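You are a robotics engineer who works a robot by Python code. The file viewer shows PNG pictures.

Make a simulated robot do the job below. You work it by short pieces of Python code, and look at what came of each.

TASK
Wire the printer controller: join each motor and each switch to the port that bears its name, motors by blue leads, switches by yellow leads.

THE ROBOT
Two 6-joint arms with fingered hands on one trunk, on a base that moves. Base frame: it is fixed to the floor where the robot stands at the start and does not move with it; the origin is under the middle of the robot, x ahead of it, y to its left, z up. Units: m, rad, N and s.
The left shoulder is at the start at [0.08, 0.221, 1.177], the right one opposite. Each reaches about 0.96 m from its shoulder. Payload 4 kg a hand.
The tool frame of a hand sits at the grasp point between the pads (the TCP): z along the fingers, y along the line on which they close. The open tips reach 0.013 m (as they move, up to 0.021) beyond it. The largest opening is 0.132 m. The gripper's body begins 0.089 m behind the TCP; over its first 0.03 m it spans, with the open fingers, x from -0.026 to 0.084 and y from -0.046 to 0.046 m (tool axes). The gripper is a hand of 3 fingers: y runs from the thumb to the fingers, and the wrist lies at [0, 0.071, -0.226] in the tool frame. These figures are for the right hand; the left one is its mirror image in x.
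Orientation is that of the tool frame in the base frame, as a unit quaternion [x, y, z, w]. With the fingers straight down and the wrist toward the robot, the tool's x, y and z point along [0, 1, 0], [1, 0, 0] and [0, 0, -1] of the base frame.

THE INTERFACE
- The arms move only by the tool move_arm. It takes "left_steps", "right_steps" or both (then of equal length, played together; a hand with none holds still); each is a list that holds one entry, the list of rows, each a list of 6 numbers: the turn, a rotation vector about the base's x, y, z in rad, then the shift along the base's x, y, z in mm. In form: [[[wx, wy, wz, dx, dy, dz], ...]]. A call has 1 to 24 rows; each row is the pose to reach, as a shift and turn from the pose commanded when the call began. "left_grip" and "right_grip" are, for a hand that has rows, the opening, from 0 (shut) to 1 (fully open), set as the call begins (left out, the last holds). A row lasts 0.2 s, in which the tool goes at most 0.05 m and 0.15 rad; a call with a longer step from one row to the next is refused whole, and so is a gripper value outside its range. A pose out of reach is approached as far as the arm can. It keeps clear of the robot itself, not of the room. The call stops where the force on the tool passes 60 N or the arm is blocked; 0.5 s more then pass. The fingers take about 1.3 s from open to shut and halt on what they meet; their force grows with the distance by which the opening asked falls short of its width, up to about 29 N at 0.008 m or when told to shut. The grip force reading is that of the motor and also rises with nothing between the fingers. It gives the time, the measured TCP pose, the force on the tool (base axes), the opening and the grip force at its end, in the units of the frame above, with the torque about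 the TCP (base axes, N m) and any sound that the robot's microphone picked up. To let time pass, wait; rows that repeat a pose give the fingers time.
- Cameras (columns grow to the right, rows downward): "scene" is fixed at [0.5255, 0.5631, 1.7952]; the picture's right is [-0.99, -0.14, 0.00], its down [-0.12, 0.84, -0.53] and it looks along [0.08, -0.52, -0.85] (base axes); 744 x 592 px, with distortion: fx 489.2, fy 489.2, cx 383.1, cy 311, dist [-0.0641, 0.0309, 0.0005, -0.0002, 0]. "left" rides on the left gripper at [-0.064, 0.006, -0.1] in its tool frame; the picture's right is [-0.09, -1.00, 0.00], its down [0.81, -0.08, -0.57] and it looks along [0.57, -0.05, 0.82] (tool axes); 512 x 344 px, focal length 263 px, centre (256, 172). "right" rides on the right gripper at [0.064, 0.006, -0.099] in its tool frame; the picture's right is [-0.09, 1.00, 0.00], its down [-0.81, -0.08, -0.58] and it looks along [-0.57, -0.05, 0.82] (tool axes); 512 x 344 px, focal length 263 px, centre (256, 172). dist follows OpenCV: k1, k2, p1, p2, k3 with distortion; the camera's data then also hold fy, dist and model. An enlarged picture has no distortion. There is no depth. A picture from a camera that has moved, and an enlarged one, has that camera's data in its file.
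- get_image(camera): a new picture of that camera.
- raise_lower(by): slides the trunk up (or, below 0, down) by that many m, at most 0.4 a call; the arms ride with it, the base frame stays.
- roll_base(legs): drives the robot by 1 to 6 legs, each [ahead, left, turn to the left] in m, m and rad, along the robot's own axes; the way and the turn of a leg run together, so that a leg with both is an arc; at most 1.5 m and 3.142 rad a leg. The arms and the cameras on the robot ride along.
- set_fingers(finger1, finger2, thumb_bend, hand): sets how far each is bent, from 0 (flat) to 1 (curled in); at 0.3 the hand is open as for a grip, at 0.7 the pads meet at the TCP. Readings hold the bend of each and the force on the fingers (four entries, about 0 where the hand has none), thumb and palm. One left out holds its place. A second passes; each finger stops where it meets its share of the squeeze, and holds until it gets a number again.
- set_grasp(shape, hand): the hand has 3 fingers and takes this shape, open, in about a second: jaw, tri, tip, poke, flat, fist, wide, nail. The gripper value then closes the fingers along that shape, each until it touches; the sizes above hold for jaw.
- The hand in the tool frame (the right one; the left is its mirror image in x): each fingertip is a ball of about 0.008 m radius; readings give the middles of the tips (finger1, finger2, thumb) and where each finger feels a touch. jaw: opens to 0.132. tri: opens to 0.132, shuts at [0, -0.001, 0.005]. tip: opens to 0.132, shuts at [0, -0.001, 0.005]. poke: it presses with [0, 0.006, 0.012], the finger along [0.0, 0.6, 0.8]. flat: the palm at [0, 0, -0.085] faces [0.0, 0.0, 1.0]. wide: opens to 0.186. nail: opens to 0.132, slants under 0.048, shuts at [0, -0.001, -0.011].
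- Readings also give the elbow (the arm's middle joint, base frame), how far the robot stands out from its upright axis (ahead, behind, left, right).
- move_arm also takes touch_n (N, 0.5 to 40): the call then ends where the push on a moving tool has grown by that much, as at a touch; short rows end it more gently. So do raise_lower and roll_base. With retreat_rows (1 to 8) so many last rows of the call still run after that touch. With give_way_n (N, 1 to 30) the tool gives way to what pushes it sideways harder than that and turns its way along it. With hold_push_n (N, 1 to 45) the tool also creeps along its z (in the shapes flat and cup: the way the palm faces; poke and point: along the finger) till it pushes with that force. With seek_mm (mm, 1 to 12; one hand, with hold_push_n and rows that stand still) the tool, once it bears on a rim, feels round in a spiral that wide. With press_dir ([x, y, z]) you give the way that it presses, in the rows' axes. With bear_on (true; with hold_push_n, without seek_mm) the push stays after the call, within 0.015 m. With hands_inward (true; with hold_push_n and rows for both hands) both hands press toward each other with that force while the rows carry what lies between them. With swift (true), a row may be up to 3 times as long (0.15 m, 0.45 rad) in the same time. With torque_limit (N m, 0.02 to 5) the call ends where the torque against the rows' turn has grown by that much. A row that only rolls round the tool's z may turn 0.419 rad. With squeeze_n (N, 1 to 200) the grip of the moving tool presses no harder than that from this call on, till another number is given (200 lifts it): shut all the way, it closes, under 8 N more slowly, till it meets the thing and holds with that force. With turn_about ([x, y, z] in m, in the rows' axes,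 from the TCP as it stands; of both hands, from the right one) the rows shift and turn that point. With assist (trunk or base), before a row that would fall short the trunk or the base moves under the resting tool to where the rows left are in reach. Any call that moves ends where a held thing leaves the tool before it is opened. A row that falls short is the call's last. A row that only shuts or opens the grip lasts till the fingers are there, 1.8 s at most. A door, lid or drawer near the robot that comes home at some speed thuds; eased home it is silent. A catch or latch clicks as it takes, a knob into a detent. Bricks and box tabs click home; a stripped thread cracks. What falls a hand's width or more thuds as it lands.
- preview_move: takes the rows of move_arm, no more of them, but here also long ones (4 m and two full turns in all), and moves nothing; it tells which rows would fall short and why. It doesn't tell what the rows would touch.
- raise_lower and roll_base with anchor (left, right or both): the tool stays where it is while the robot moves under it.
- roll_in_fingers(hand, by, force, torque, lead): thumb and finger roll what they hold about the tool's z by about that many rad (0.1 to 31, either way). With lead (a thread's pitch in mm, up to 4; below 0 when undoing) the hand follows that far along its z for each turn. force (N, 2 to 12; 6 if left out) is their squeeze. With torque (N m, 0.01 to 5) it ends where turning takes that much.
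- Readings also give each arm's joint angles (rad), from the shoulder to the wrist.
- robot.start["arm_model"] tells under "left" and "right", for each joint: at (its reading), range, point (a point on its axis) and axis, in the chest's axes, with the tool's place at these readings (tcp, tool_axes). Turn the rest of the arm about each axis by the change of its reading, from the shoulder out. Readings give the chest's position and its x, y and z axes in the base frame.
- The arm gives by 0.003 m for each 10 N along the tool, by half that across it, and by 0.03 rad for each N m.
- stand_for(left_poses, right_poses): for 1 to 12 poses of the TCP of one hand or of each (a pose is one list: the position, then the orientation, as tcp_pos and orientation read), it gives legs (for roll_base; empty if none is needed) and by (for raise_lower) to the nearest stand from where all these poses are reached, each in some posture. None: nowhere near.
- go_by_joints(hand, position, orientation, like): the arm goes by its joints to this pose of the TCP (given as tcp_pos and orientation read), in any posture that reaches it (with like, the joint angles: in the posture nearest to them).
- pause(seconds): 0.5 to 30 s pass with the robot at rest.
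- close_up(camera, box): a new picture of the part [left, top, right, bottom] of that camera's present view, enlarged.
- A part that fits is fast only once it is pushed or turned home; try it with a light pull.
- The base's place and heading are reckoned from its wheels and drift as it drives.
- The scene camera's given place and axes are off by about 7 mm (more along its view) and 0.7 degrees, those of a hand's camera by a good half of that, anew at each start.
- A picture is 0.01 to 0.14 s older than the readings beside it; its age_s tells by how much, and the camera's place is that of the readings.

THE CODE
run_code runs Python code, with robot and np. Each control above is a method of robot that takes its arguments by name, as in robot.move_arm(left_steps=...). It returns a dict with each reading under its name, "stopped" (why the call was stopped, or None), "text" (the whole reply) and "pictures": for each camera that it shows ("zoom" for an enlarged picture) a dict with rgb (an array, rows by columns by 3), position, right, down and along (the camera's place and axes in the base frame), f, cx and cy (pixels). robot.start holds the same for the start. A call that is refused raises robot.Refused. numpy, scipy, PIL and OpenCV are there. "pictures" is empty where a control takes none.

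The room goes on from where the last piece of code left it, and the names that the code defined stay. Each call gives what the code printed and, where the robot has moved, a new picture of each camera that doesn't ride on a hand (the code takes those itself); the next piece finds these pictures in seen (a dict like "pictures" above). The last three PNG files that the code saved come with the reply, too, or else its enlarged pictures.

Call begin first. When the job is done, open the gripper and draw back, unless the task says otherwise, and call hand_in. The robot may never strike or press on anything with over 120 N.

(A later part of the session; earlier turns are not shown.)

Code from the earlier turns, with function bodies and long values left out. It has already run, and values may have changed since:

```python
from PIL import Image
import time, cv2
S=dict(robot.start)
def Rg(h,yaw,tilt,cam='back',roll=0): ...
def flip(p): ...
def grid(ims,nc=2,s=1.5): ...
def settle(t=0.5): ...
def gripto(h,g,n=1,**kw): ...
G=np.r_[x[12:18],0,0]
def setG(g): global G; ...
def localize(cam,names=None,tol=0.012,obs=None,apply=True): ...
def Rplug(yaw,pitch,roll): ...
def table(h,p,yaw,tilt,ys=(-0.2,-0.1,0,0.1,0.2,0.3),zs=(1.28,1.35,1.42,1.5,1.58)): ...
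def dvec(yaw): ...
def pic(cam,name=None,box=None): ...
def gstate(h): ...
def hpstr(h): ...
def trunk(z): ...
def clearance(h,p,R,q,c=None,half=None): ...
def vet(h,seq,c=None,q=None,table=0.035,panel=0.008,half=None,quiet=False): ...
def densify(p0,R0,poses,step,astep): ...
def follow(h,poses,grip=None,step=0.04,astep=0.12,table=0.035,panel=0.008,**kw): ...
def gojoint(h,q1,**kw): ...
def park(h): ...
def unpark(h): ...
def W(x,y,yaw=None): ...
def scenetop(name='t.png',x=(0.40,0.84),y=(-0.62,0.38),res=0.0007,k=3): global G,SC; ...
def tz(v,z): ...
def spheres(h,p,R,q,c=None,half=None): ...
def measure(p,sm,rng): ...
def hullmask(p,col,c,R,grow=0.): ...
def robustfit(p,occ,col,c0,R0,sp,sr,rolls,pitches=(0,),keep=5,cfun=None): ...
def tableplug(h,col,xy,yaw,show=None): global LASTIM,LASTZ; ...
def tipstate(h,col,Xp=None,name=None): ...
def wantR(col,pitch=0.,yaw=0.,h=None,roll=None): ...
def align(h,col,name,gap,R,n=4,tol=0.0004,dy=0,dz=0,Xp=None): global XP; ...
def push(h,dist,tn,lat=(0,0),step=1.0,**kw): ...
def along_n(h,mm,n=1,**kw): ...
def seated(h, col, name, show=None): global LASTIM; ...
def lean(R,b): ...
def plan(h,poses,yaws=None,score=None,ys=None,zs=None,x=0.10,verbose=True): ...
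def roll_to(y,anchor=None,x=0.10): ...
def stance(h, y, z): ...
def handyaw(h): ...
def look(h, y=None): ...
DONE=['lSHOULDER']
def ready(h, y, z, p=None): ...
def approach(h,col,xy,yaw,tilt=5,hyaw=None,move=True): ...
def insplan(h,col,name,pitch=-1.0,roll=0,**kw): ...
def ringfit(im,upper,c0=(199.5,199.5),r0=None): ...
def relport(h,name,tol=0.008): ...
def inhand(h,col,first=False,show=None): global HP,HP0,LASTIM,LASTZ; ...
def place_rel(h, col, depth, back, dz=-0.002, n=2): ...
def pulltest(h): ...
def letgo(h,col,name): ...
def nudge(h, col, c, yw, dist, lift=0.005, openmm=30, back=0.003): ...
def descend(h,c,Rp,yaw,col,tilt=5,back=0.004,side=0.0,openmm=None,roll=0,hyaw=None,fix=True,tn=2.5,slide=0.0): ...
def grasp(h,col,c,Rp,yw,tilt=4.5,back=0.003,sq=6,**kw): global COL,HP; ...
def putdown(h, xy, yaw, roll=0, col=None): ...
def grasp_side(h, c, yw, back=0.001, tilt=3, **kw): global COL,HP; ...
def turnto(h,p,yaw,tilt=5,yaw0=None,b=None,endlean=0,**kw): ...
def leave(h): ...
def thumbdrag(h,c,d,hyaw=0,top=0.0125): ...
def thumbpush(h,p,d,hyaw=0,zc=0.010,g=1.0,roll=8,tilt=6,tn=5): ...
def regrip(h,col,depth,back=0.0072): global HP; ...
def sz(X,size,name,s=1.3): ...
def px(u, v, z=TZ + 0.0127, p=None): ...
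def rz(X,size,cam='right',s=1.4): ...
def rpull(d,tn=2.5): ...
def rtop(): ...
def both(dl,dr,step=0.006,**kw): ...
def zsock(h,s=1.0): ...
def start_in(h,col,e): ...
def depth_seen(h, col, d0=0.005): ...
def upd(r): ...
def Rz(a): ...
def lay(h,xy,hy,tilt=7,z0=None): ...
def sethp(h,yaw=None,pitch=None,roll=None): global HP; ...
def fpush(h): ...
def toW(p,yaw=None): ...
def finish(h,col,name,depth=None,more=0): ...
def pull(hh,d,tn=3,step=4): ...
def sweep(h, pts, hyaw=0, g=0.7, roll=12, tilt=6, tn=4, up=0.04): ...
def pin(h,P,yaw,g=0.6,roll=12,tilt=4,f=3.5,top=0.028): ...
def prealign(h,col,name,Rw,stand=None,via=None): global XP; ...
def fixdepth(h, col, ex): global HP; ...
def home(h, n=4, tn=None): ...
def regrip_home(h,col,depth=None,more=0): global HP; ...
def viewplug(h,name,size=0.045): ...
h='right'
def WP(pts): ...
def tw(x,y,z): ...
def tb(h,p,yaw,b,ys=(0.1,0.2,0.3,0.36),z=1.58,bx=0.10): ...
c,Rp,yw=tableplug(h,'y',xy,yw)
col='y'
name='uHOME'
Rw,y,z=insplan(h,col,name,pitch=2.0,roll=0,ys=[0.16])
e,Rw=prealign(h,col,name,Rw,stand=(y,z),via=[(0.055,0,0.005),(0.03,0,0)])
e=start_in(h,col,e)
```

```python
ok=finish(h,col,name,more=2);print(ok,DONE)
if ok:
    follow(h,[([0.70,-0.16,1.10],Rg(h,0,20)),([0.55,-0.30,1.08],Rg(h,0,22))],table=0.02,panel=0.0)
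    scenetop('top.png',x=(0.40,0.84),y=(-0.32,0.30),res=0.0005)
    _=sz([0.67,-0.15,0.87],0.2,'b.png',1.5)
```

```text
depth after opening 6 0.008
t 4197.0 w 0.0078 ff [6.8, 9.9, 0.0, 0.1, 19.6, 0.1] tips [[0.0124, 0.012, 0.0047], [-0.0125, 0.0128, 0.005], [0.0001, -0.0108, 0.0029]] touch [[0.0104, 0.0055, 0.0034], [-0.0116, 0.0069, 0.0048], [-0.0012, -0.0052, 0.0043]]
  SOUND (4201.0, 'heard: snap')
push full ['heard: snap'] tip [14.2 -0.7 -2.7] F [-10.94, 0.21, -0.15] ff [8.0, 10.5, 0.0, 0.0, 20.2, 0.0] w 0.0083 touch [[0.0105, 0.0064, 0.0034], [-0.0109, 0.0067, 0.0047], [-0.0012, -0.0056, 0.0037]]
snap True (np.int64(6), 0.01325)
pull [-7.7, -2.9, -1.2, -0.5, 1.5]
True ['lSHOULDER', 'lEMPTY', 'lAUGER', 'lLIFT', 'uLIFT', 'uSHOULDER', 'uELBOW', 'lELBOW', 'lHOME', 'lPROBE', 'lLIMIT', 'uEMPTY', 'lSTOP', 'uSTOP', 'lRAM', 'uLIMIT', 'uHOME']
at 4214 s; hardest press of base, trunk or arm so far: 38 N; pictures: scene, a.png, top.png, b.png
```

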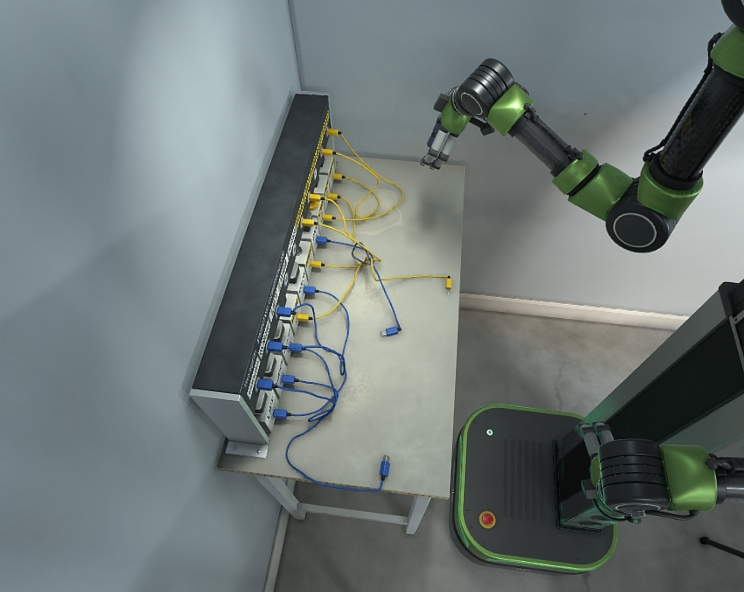

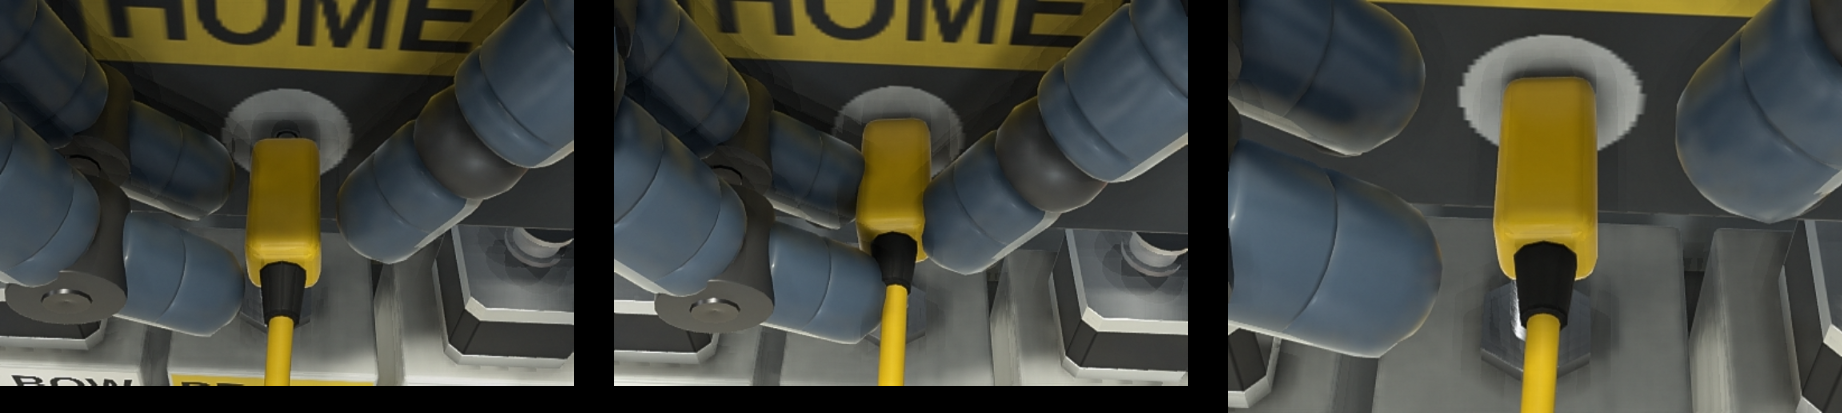

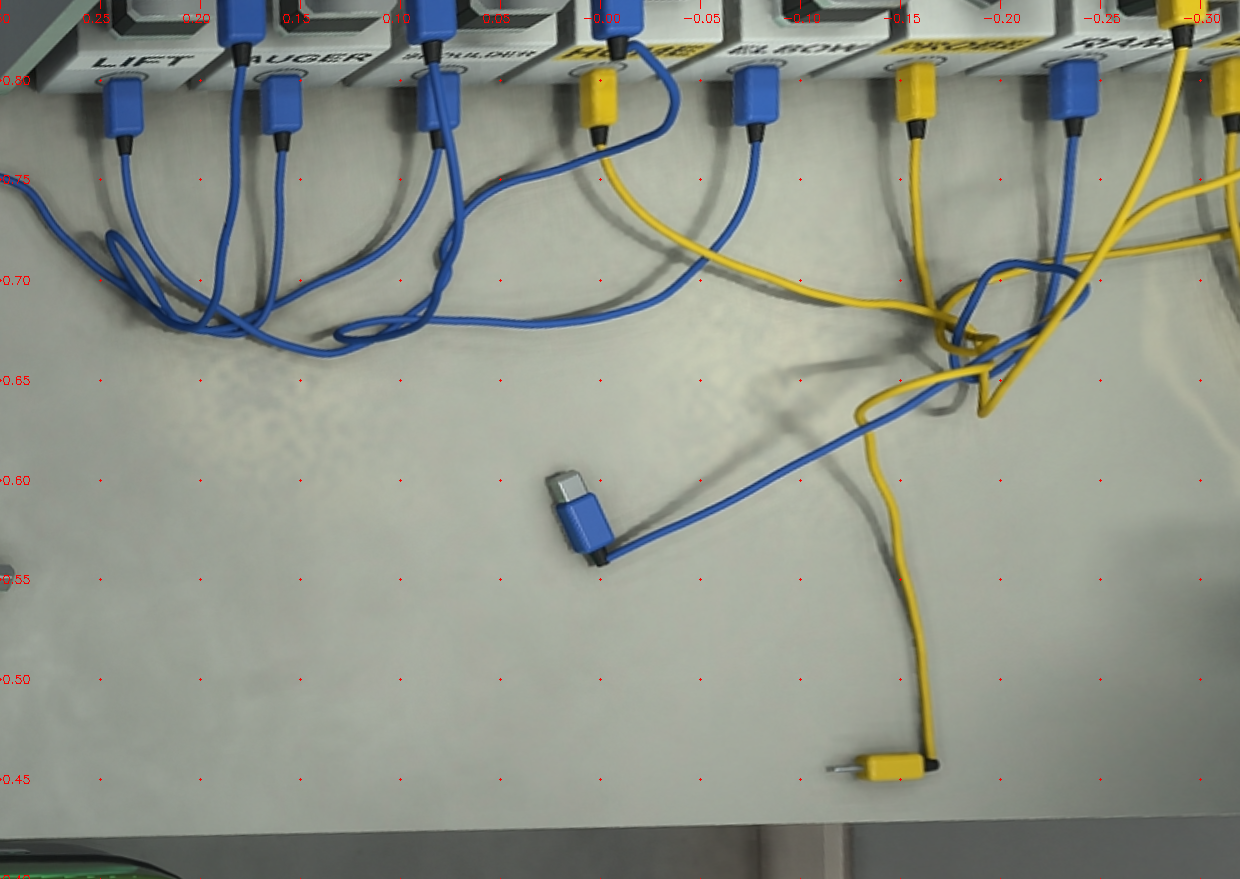

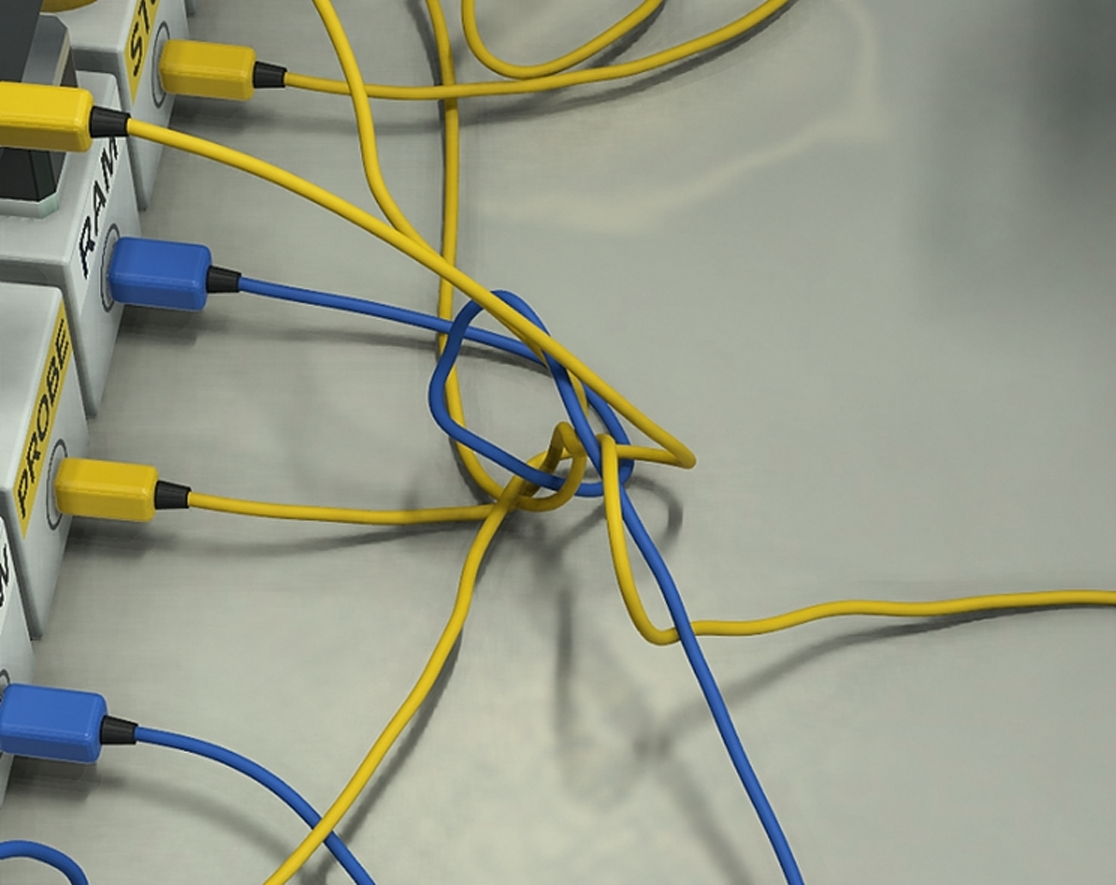

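```python
follow(h,[([0.56,-0.10,1.05],Rg(h,0,22))]);roll_to(0.30)
follow(h,[([0.62,-0.03,1.06],Rg(h,0,28))],grip=1.0)
localize(h,['uRAM','uAUGER','uPROBE']);gripto(h,0.36)
xy,yw=W(0.579,0.008,21)
turnto(h,np.r_[xy,0.92],yw,5);trunk(1.54)
follow(h,[(np.r_[xy,0.855]-0.003*dvec(yw),Rg(h,yw,5))],table=0.02,panel=0.003);settle()
c,Rp,yw=tableplug(h,'b',xy,yw)
Image.fromarray(grid([cv2.resize(flip(pic(h))['rgb'],None,fx=1.5,fy=1.5),LASTIM],2,1)).save('a.png')
```

```text
loc 2 ports; d [ 0.0032 -0.0038 -0.0026  0.0011  0.0001  0.     -0.0001] med res mm 0.001
table fit q 0.76 out 0.000 [ 0.5925 -0.0011  0.8094] yaw,pitch(down),roll [24.4  1.5  2.4]
at 4228 s; hardest press of base, trunk or arm so far: 38 N; pictures: scene, a.png
```

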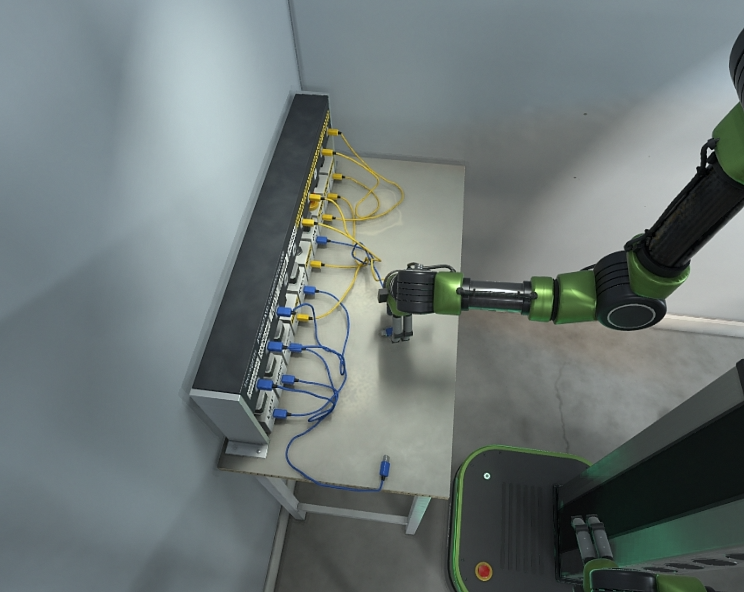

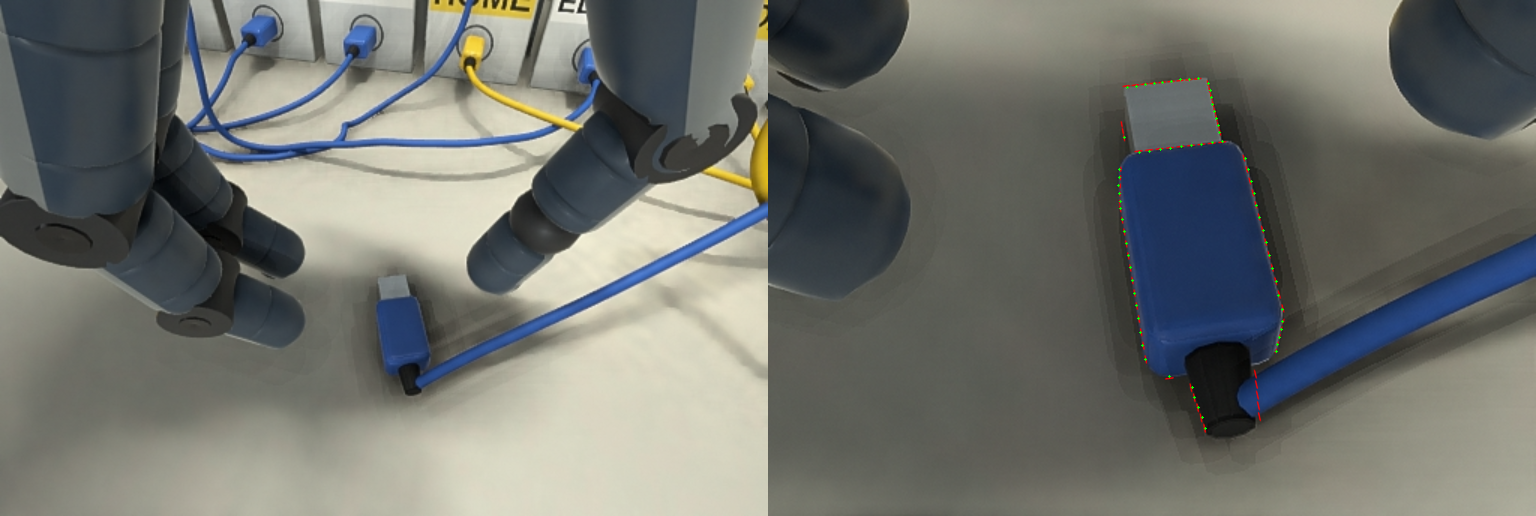

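```python
col='b'
g=G.copy();g[:2]+=[0.003,-0.0036];setG(g)
grasp(h,'b',c,Rplug(np.radians(yw),0,0),yw,back=0.0025,tilt=4.5)
gripto(h,0.0,squeeze_n=9)
turnto(h,tw(0.60,0.005,0.90),15,5,table=0.012,step=0.006,astep=0.06,touch_n=3.5);settle();print(S[h+'_mean force'])
stance(h,0.30,1.58)
turnto(h,tw(0.68,0.0,0.975),0,6,table=0.012,step=0.006,astep=0.06,touch_n=3.5);settle();print(S[h+'_mean force'])
follow(h,[(tw(0.735,0.005,0.99),Rg(h,0,6))],step=0.004,touch_n=3.5);settle();print(S[h+'_mean force']);gstate(h)
inhand(h,col,show='c.png')
_=sz([0.66,-0.08,0.88],0.42,'b.png')
```

```text
down: err [0.3 0. ] z-TZ 12.5 F [0.37, -0.15, -0.03] [0.0, 0.1, 0.0, 0.0, 0.1, 0.1] touched
t 4242.2 w 0.0123 ff [3.1, 3.4, 0.1, 0.1, 6.5, 0.1] tips [[0.0122, 0.0155, 0.0052], [-0.0119, 0.0149, 0.0059], [0.0002, -0.0149, 0.0041]] touch [[0.0122, 0.0083, 0.0051], [-0.011, 0.0085, 0.0053], [-0.0003, -0.0078, 0.0034]]
q 0.70 out 0.000 in hand: fwd,left,up [-2.1 -0.  -5.2] yaw -1.5 pitch(down) 4.3 roll 1.0
[0.25, 0.02, -0.13]
[0.43, 0.13, -0.06]
[-0.26, -0.05, 0.0]
t 4258.7 w 0.0128 ff [4.5, 4.7, 0.0, 0.0, 9.2, 0.0] tips [[0.0122, 0.0155, 0.0052], [-0.0121, 0.0142, 0.0055], [0.0002, -0.0149, 0.0041]] touch [[0.0118, 0.0094, 0.0052], [-0.0108, 0.0079, 0.0054], [-0.0008, -0.0079, 0.0036]]
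q 0.69 out 0.002 in hand: fwd,left,up [-1.5 -0.2 -5.4] yaw -1.5 pitch(down) 3.7 roll 1.0
at 4259 s; hardest press of base, trunk or arm so far: 38 N; pictures: scene, a.png, c.png, b.png
```

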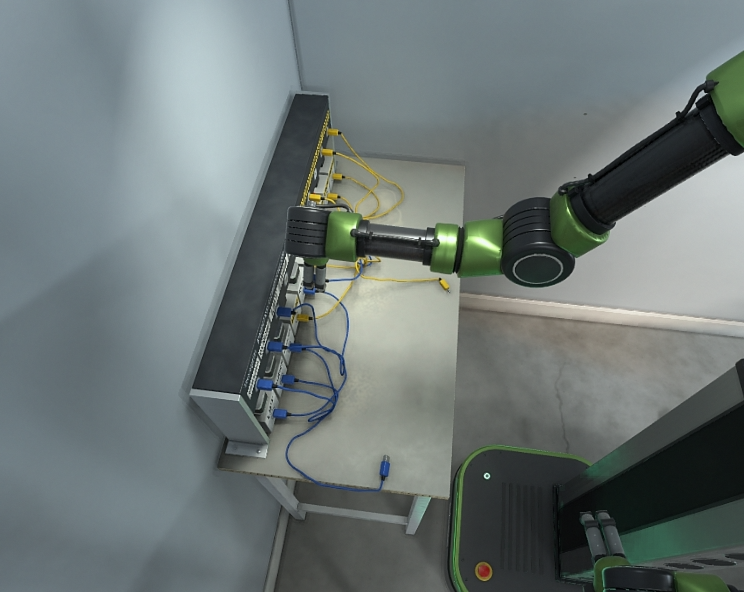

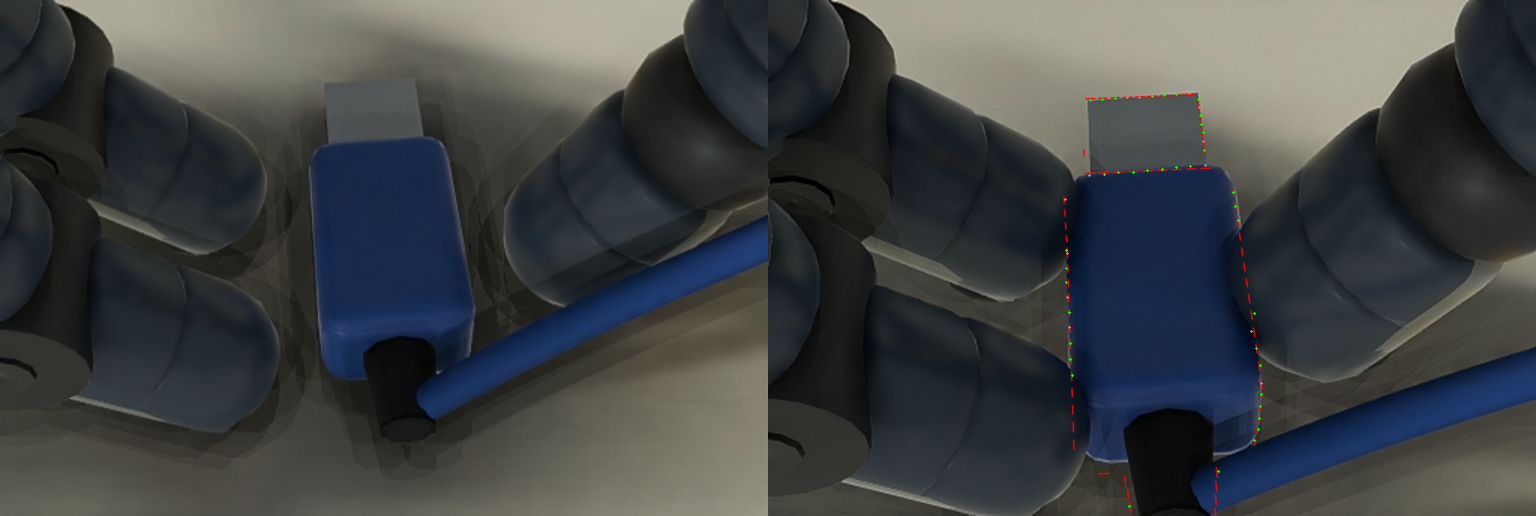

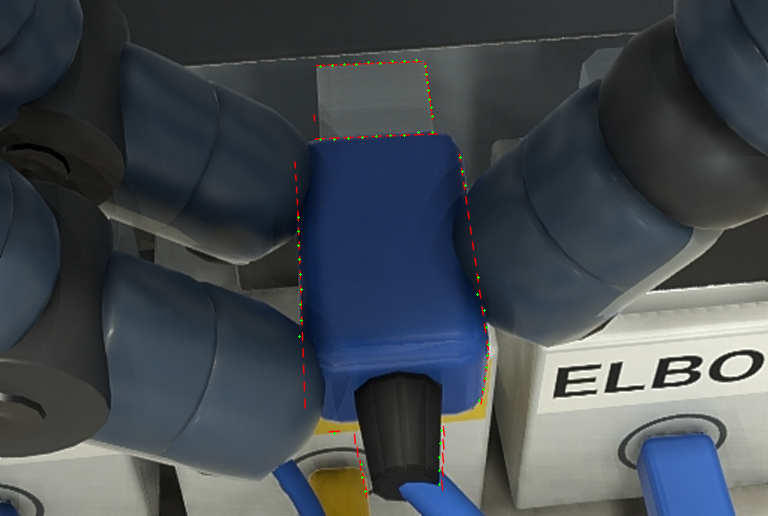

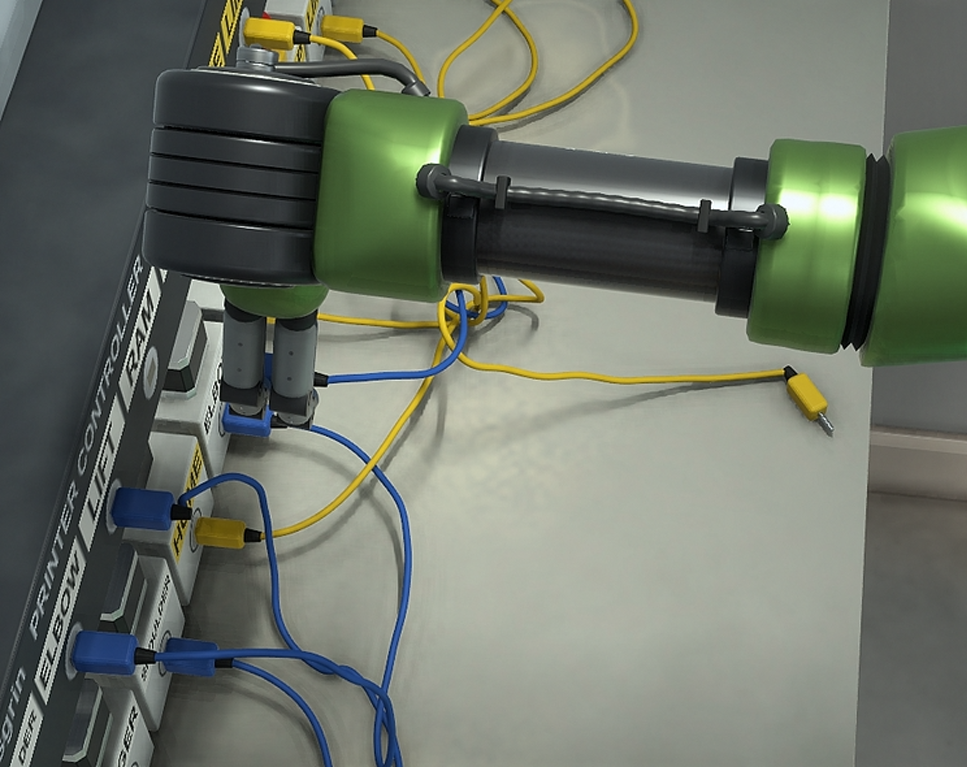

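```python
name='uRAM';Rw,y,z=insplan(h,col,name,pitch=1.2,roll=0)
e,Rw=prealign(h,col,name,Rw,stand=(y,z),via=[(0.045,0,0.003),(0.03,0,0)])
print(S[h+'_mean force'])
Image.fromarray(grid([cv2.resize(flip(pic(h))['rgb'],None,fx=1.5,fy=1.5),zsock(h,1.5)],2,1)).save('a.png');Image.fromarray(LASTIM).save('b.png')
```

```text
stance y 0.30 z 1.58 margin 0.36 [ 0.    0.69  0.    0.66 -0.74 -1.32 -1.41]
{'e': np.float64(0.0001), 'm': np.float64(0.36), 'wrist': np.float64(-0.0028), 'wz': np.float64(1.207), 'palm': np.float64(0.0007), 'q': array([ 0.  ,  0.69,  0.  ,  0.66, -0.74, -1.32, -1.41])}
loc 1 ports; d [ 0.0019  0.0001 -0.0003  0.0001  0.     -0.     -0.    ] med res mm 0.0
q 0.67 out 0.012 in hand: fwd,left,up [-1.6 -0.2 -5.4] yaw -1.4 pitch(down) 3.7 roll 1.5
q 0.69 out 0.008 in hand: fwd,left,up [-1.6 -0.3 -5.4] yaw -1.3 pitch(down) 3.6 roll 0.8
  seen [ 1.4 -1.1  1.5] tip rel [-15.2  -0.7  -0.6] ypr [ 0.1 -1.4 -0.9]
  seen [ 0.4 -1.3  0.1] tip rel [-11.6   0.9   0.1] ypr [ 0.  -1.2 -0.1]
q 0.63 out 0.032 in hand: fwd,left,up [-1.5 -0.3 -5.5] yaw -1.2 pitch(down) 3.6 roll 1.3
  seen [ 0.4 -1.3  0.1] tip rel [-11.5   0.9   0. ] ypr [ 0.  -1.2  0.3]
  seen [ 0.3 -1.1  1. ] tip rel [-11.3  -0.4   0.2] ypr [ 0.1 -1.3 -0.1]
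[0.21, -0.52, -0.42]
at 4266 s; hardest press of base, trunk or arm so far: 38 N; pictures: scene, a.png, b.png
```

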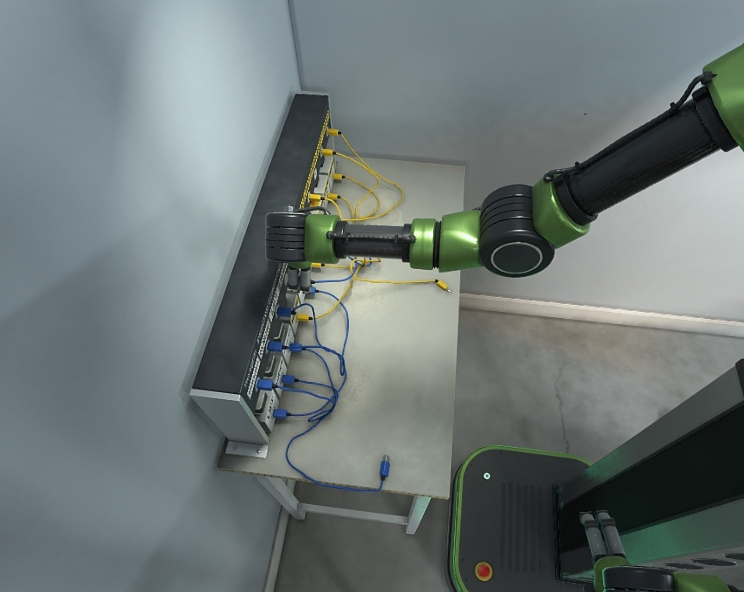

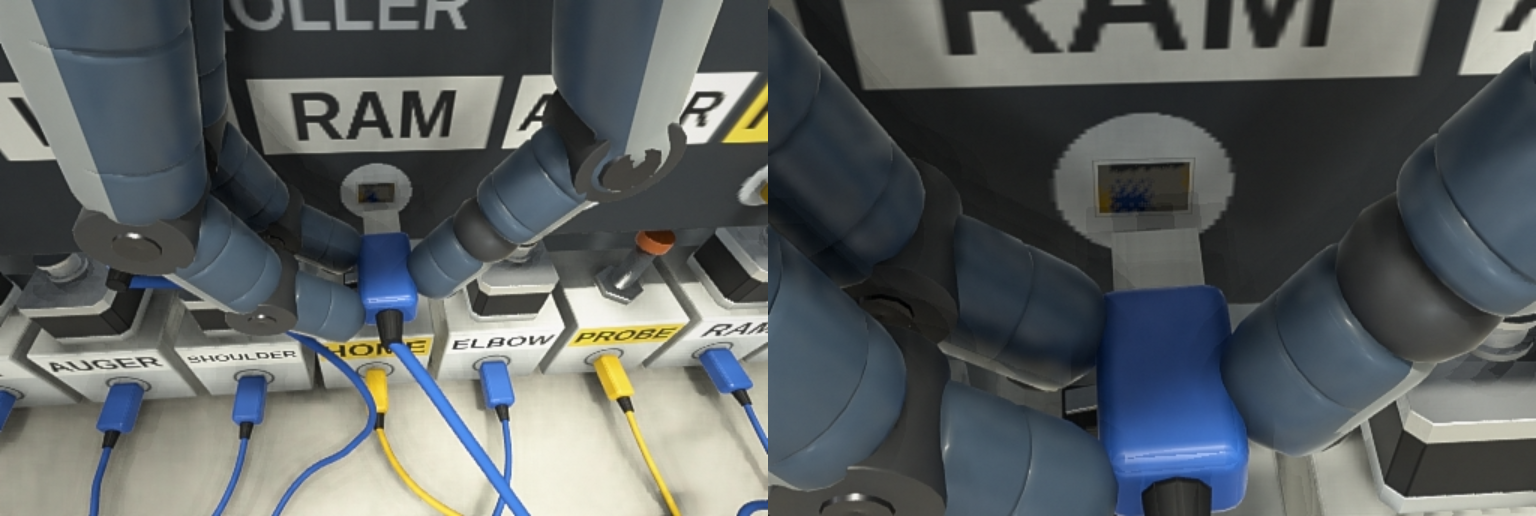

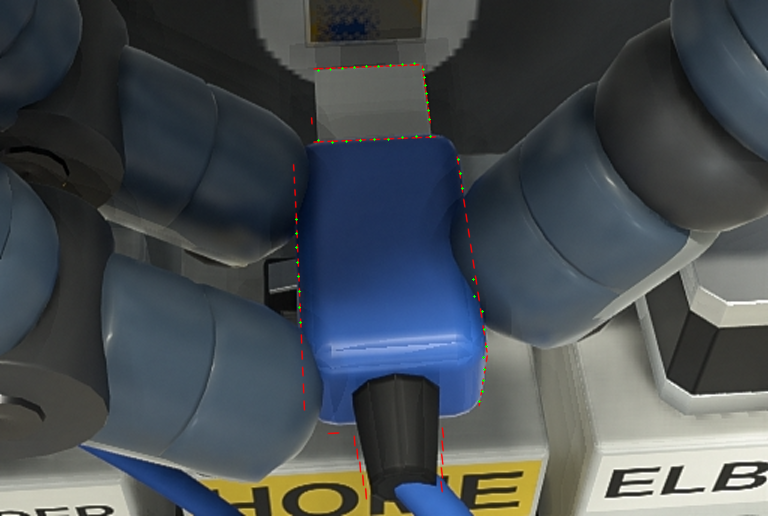

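```python
r,e=push(h,19,4,lat=-e[1:]*700)
print(e,depth_seen(h,col))
Image.fromarray(zsock(h,1.5)).save('a.png')
```

```text
push stop [] tip [1.9 1.  0.5] F [-2.36, 0.58, 1.0] ff [4.4, 5.7, 0.1, 0.0, 9.0, 0.1] w 0.0128 touch [[0.0121, 0.0093, 0.0045], [-0.012, 0.0087, 0.0051], [-0.0004, -0.0081, 0.0041]]
[0.0019 0.001  0.0005] (np.int64(6), 0.0020000000000000005)
at 4271 s; hardest press of base, trunk or arm so far: 38 N; pictures: scene, a.png
```

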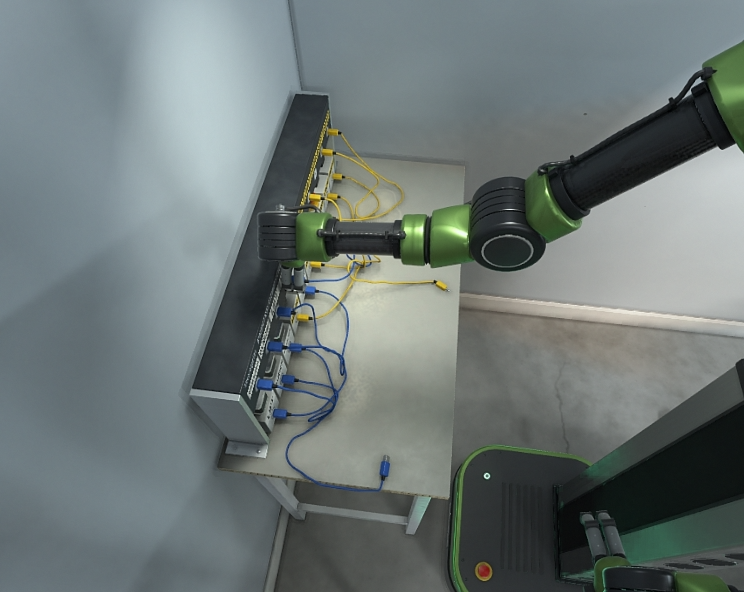

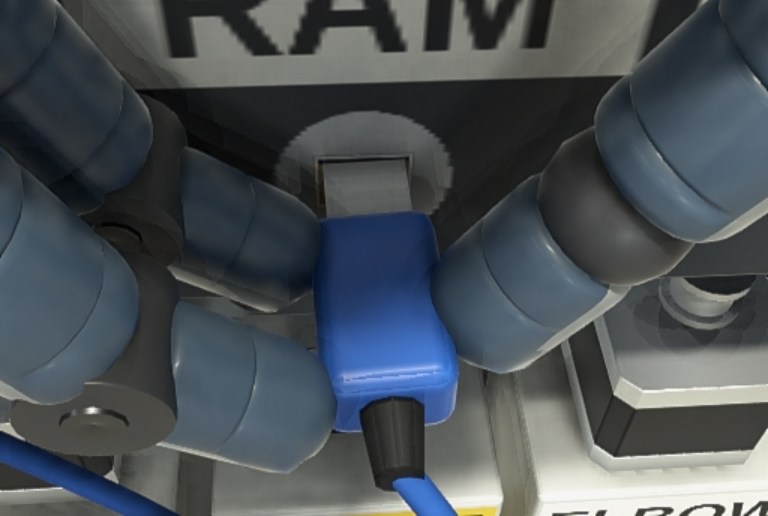

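```python
gripto(h,0.0,squeeze_n=11)
r,e=push(h,8,8,step=.6,lat=(0,0.5))
print(e,depth_seen(h,col),S[h+'_torque'])
Image.fromarray(zsock(h,1.5)).save('a.png')
```

```text
push full [] tip [6.9 0.2 1.2] F [-7.44, -0.27, 1.05] ff [6.0, 5.9, 0.0, 0.0, 11.7, 0.1] w 0.0126 touch [[0.0118, 0.0096, 0.0048], [-0.0116, 0.0093, 0.0041], [0.0002, -0.0079, 0.0045]]
[0.0069 0.0002 0.0012] (np.int64(6), 0.00675) [0.03, 0.02, -0.01]
at 4275 s; hardest press of base, trunk or arm so far: 38 N; pictures: scene, a.png
```

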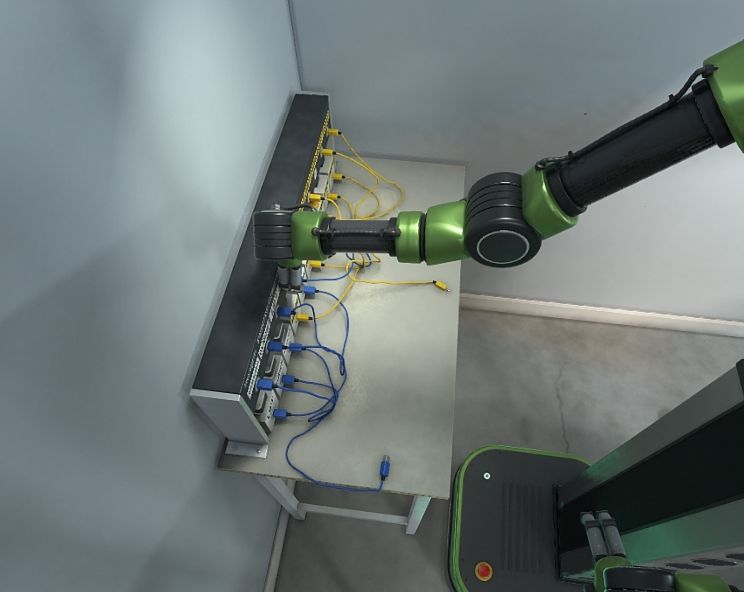

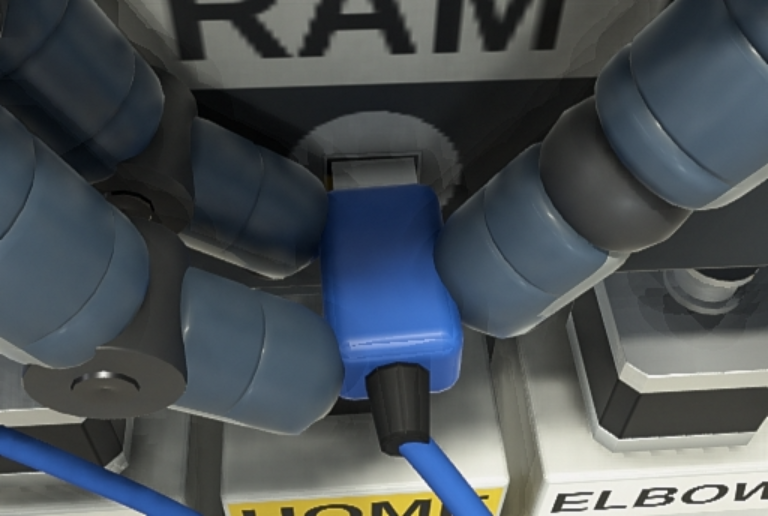

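```python
ok=finish(h,col,name,more=2);print(ok,DONE)
if ok:
    follow(h,[([0.70,-0.02,1.10],Rg(h,0,20)),([0.56,-0.25,1.08],Rg(h,0,22))],table=0.02,panel=0.0)
    scenetop('top.png',x=(0.40,0.84),y=(-0.42,0.38),res=0.0006)
    _=sz([0.67,-0.13,0.88],0.22,'b.png',1.5)
```

```text
depth after opening 6 0.00525
t 4283.7 w 0.0102 ff [8.4, 9.3, 0.1, 0.0, 18.4, 0.0] tips [[0.0117, 0.0099, 0.005], [-0.0124, 0.0137, 0.0048], [0.0002, -0.0139, 0.0029]] touch [[0.0088, 0.0046, 0.0035], [-0.0111, 0.0085, 0.0044], [0.0004, -0.0073, 0.0031]]
  SOUND (4288.9, 'heard: snap')
push full ['heard: snap'] tip [10.1 -1.  -3.2] F [-16.81, 0.55, 0.16] ff [9.2, 10.2, 0.0, 0.0, 18.9, 0.1] w 0.0101 touch [[0.011, 0.0041, 0.0024], [-0.0113, 0.0097, 0.005], [0.0004, -0.0075, 0.0023]]
snap True (np.int64(6), 0.012)
pull [-12.6, -10.1, -6.3, -2.0, 1.3]
True ['lSHOULDER', 'lEMPTY', 'lAUGER', 'lLIFT', 'uLIFT', 'uSHOULDER', 'uELBOW', 'lELBOW', 'lHOME', 'lPROBE', 'lLIMIT', 'uEMPTY', 'lSTOP', 'uSTOP', 'lRAM', 'uLIMIT', 'uHOME', 'uRAM']
at 4303 s; hardest press of base, trunk or arm so far: 38 N; pictures: scene, a.png, top.png, b.png
```

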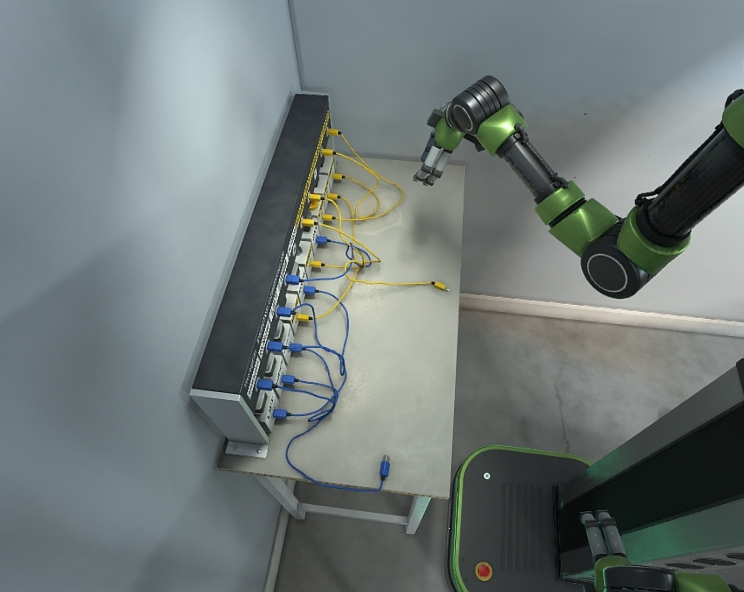

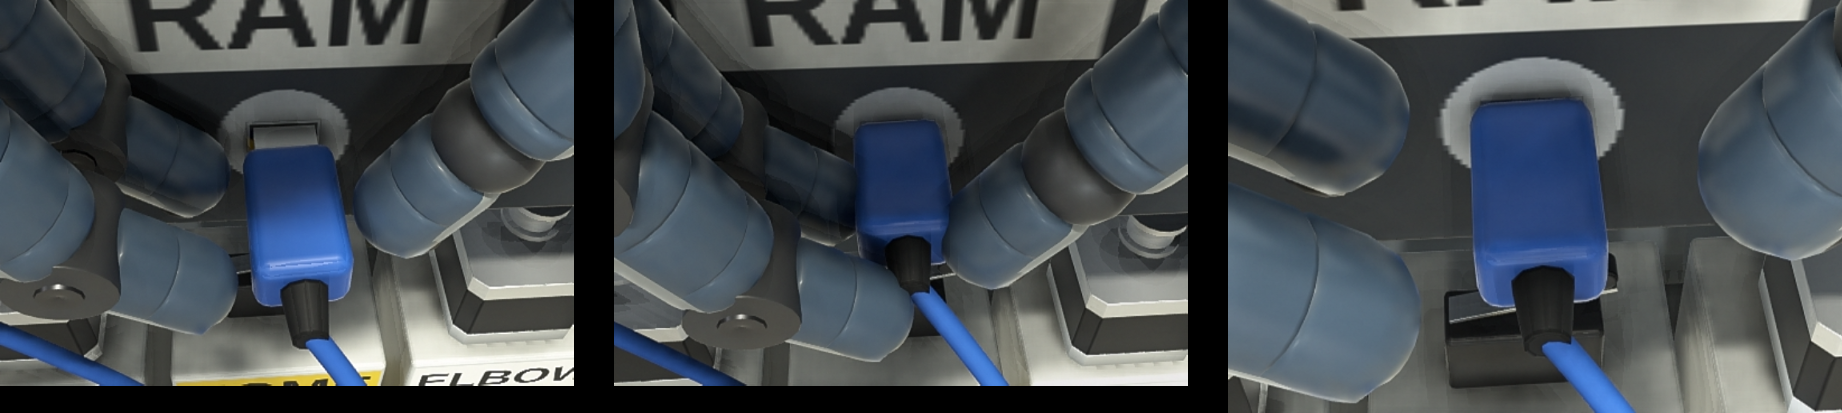

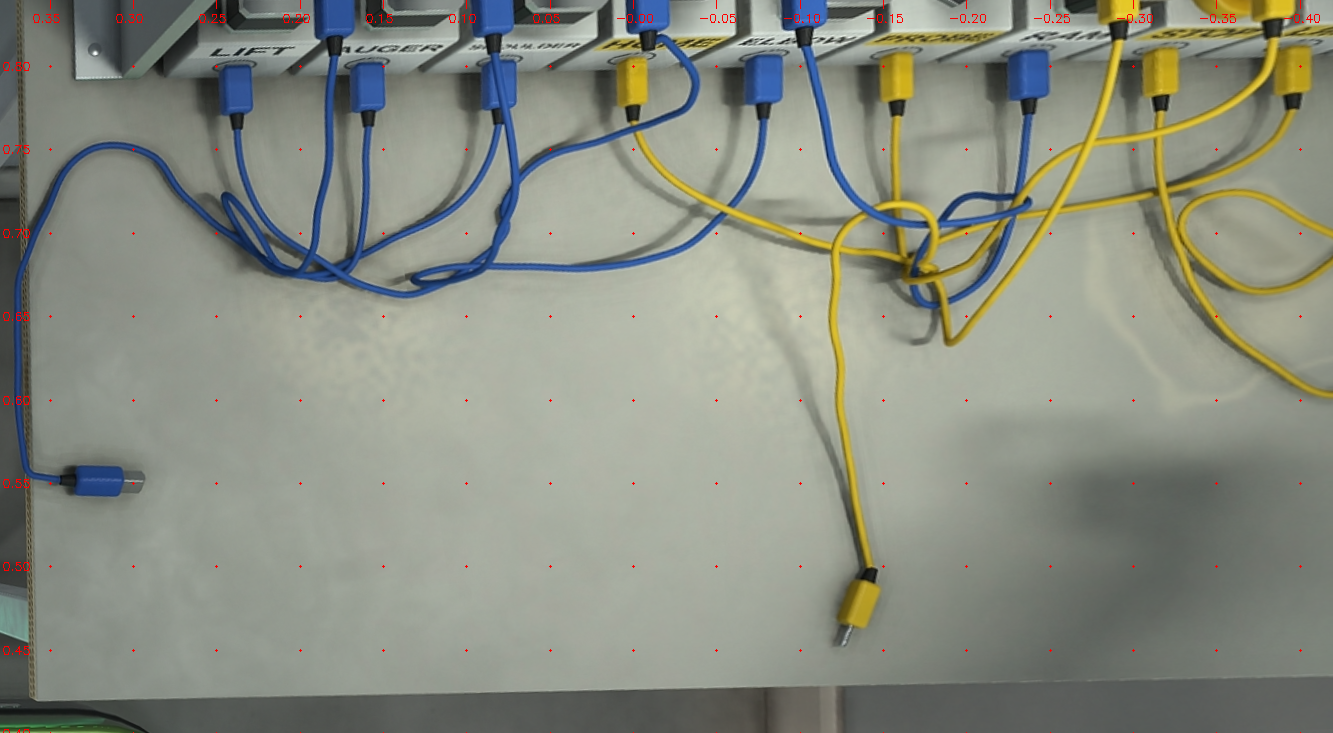

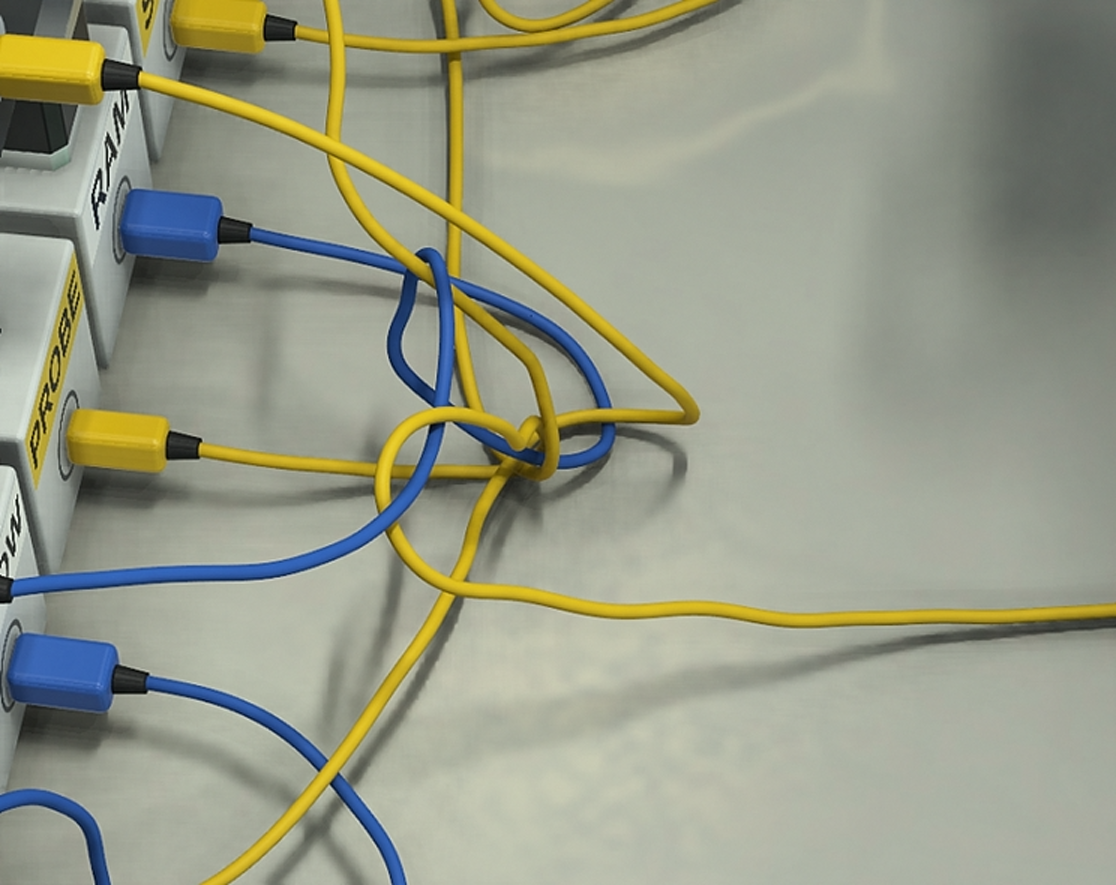

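```python
roll_to(0.08)
follow(h,[([0.63,-0.22,1.08],Rg(h,0,28))],grip=1.0)
x_=localize(h,['uAUGER','uPROBE']);gripto(h,0.36)
xy,yw=W(0.478,-0.136,-200)
for z in (0.815,0.855): table(h,np.r_[xy,z],yw,5,ys=(-0.1,0,0.08,0.15),zs=(1.5,1.54,1.58))
follow(h,[([0.53,-0.27,0.99],Rg(h,0,15))])
turnto(h,tw(0.50,-0.28,0.94),-100,5,endlean=25);turnto(h,np.r_[xy,0.89],yw,5)
follow(h,[(np.r_[xy,0.855]-0.003*dvec(yw),Rg(h,yw,5))],table=0.02,panel=0.003);settle()
c,Rp,yw=tableplug(h,'y',xy,yw);yw-=360*(yw>0)
Image.fromarray(grid([cv2.resize(flip(pic(h))['rgb'],None,fx=1.5,fy=1.5),LASTIM],2,1)).save('a.png')
```

```text
loc 2 ports; d [ 0.0008  0.003  -0.0029  0.0019  0.0001 -0.     -0.0001] med res mm 0.001
right [ 0.491 -0.144  0.815] -200.07829287610207 5   y: (-0.1, 0, 0.08, 0.15)
1.5  0.90  0.71  0.54  0.41
1.54  0.86  0.80  0.63  0.51
1.58  0.76  0.89  0.73  0.61
right [ 0.491 -0.144  0.855] -200.07829287610207 5   y: (-0.1, 0, 0.08, 0.15)
1.5  0.81  0.62  0.45  0.32
1.54  0.90  0.71  0.54  0.41
1.58  0.86  0.80  0.63  0.51
table fit q 0.74 out 0.000 [ 0.492  -0.1428  0.8086] yaw,pitch(down),roll [158.3   1.1   5. ]
at 4322 s; hardest press of base, trunk or arm so far: 38 N; pictures: scene, a.png
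```

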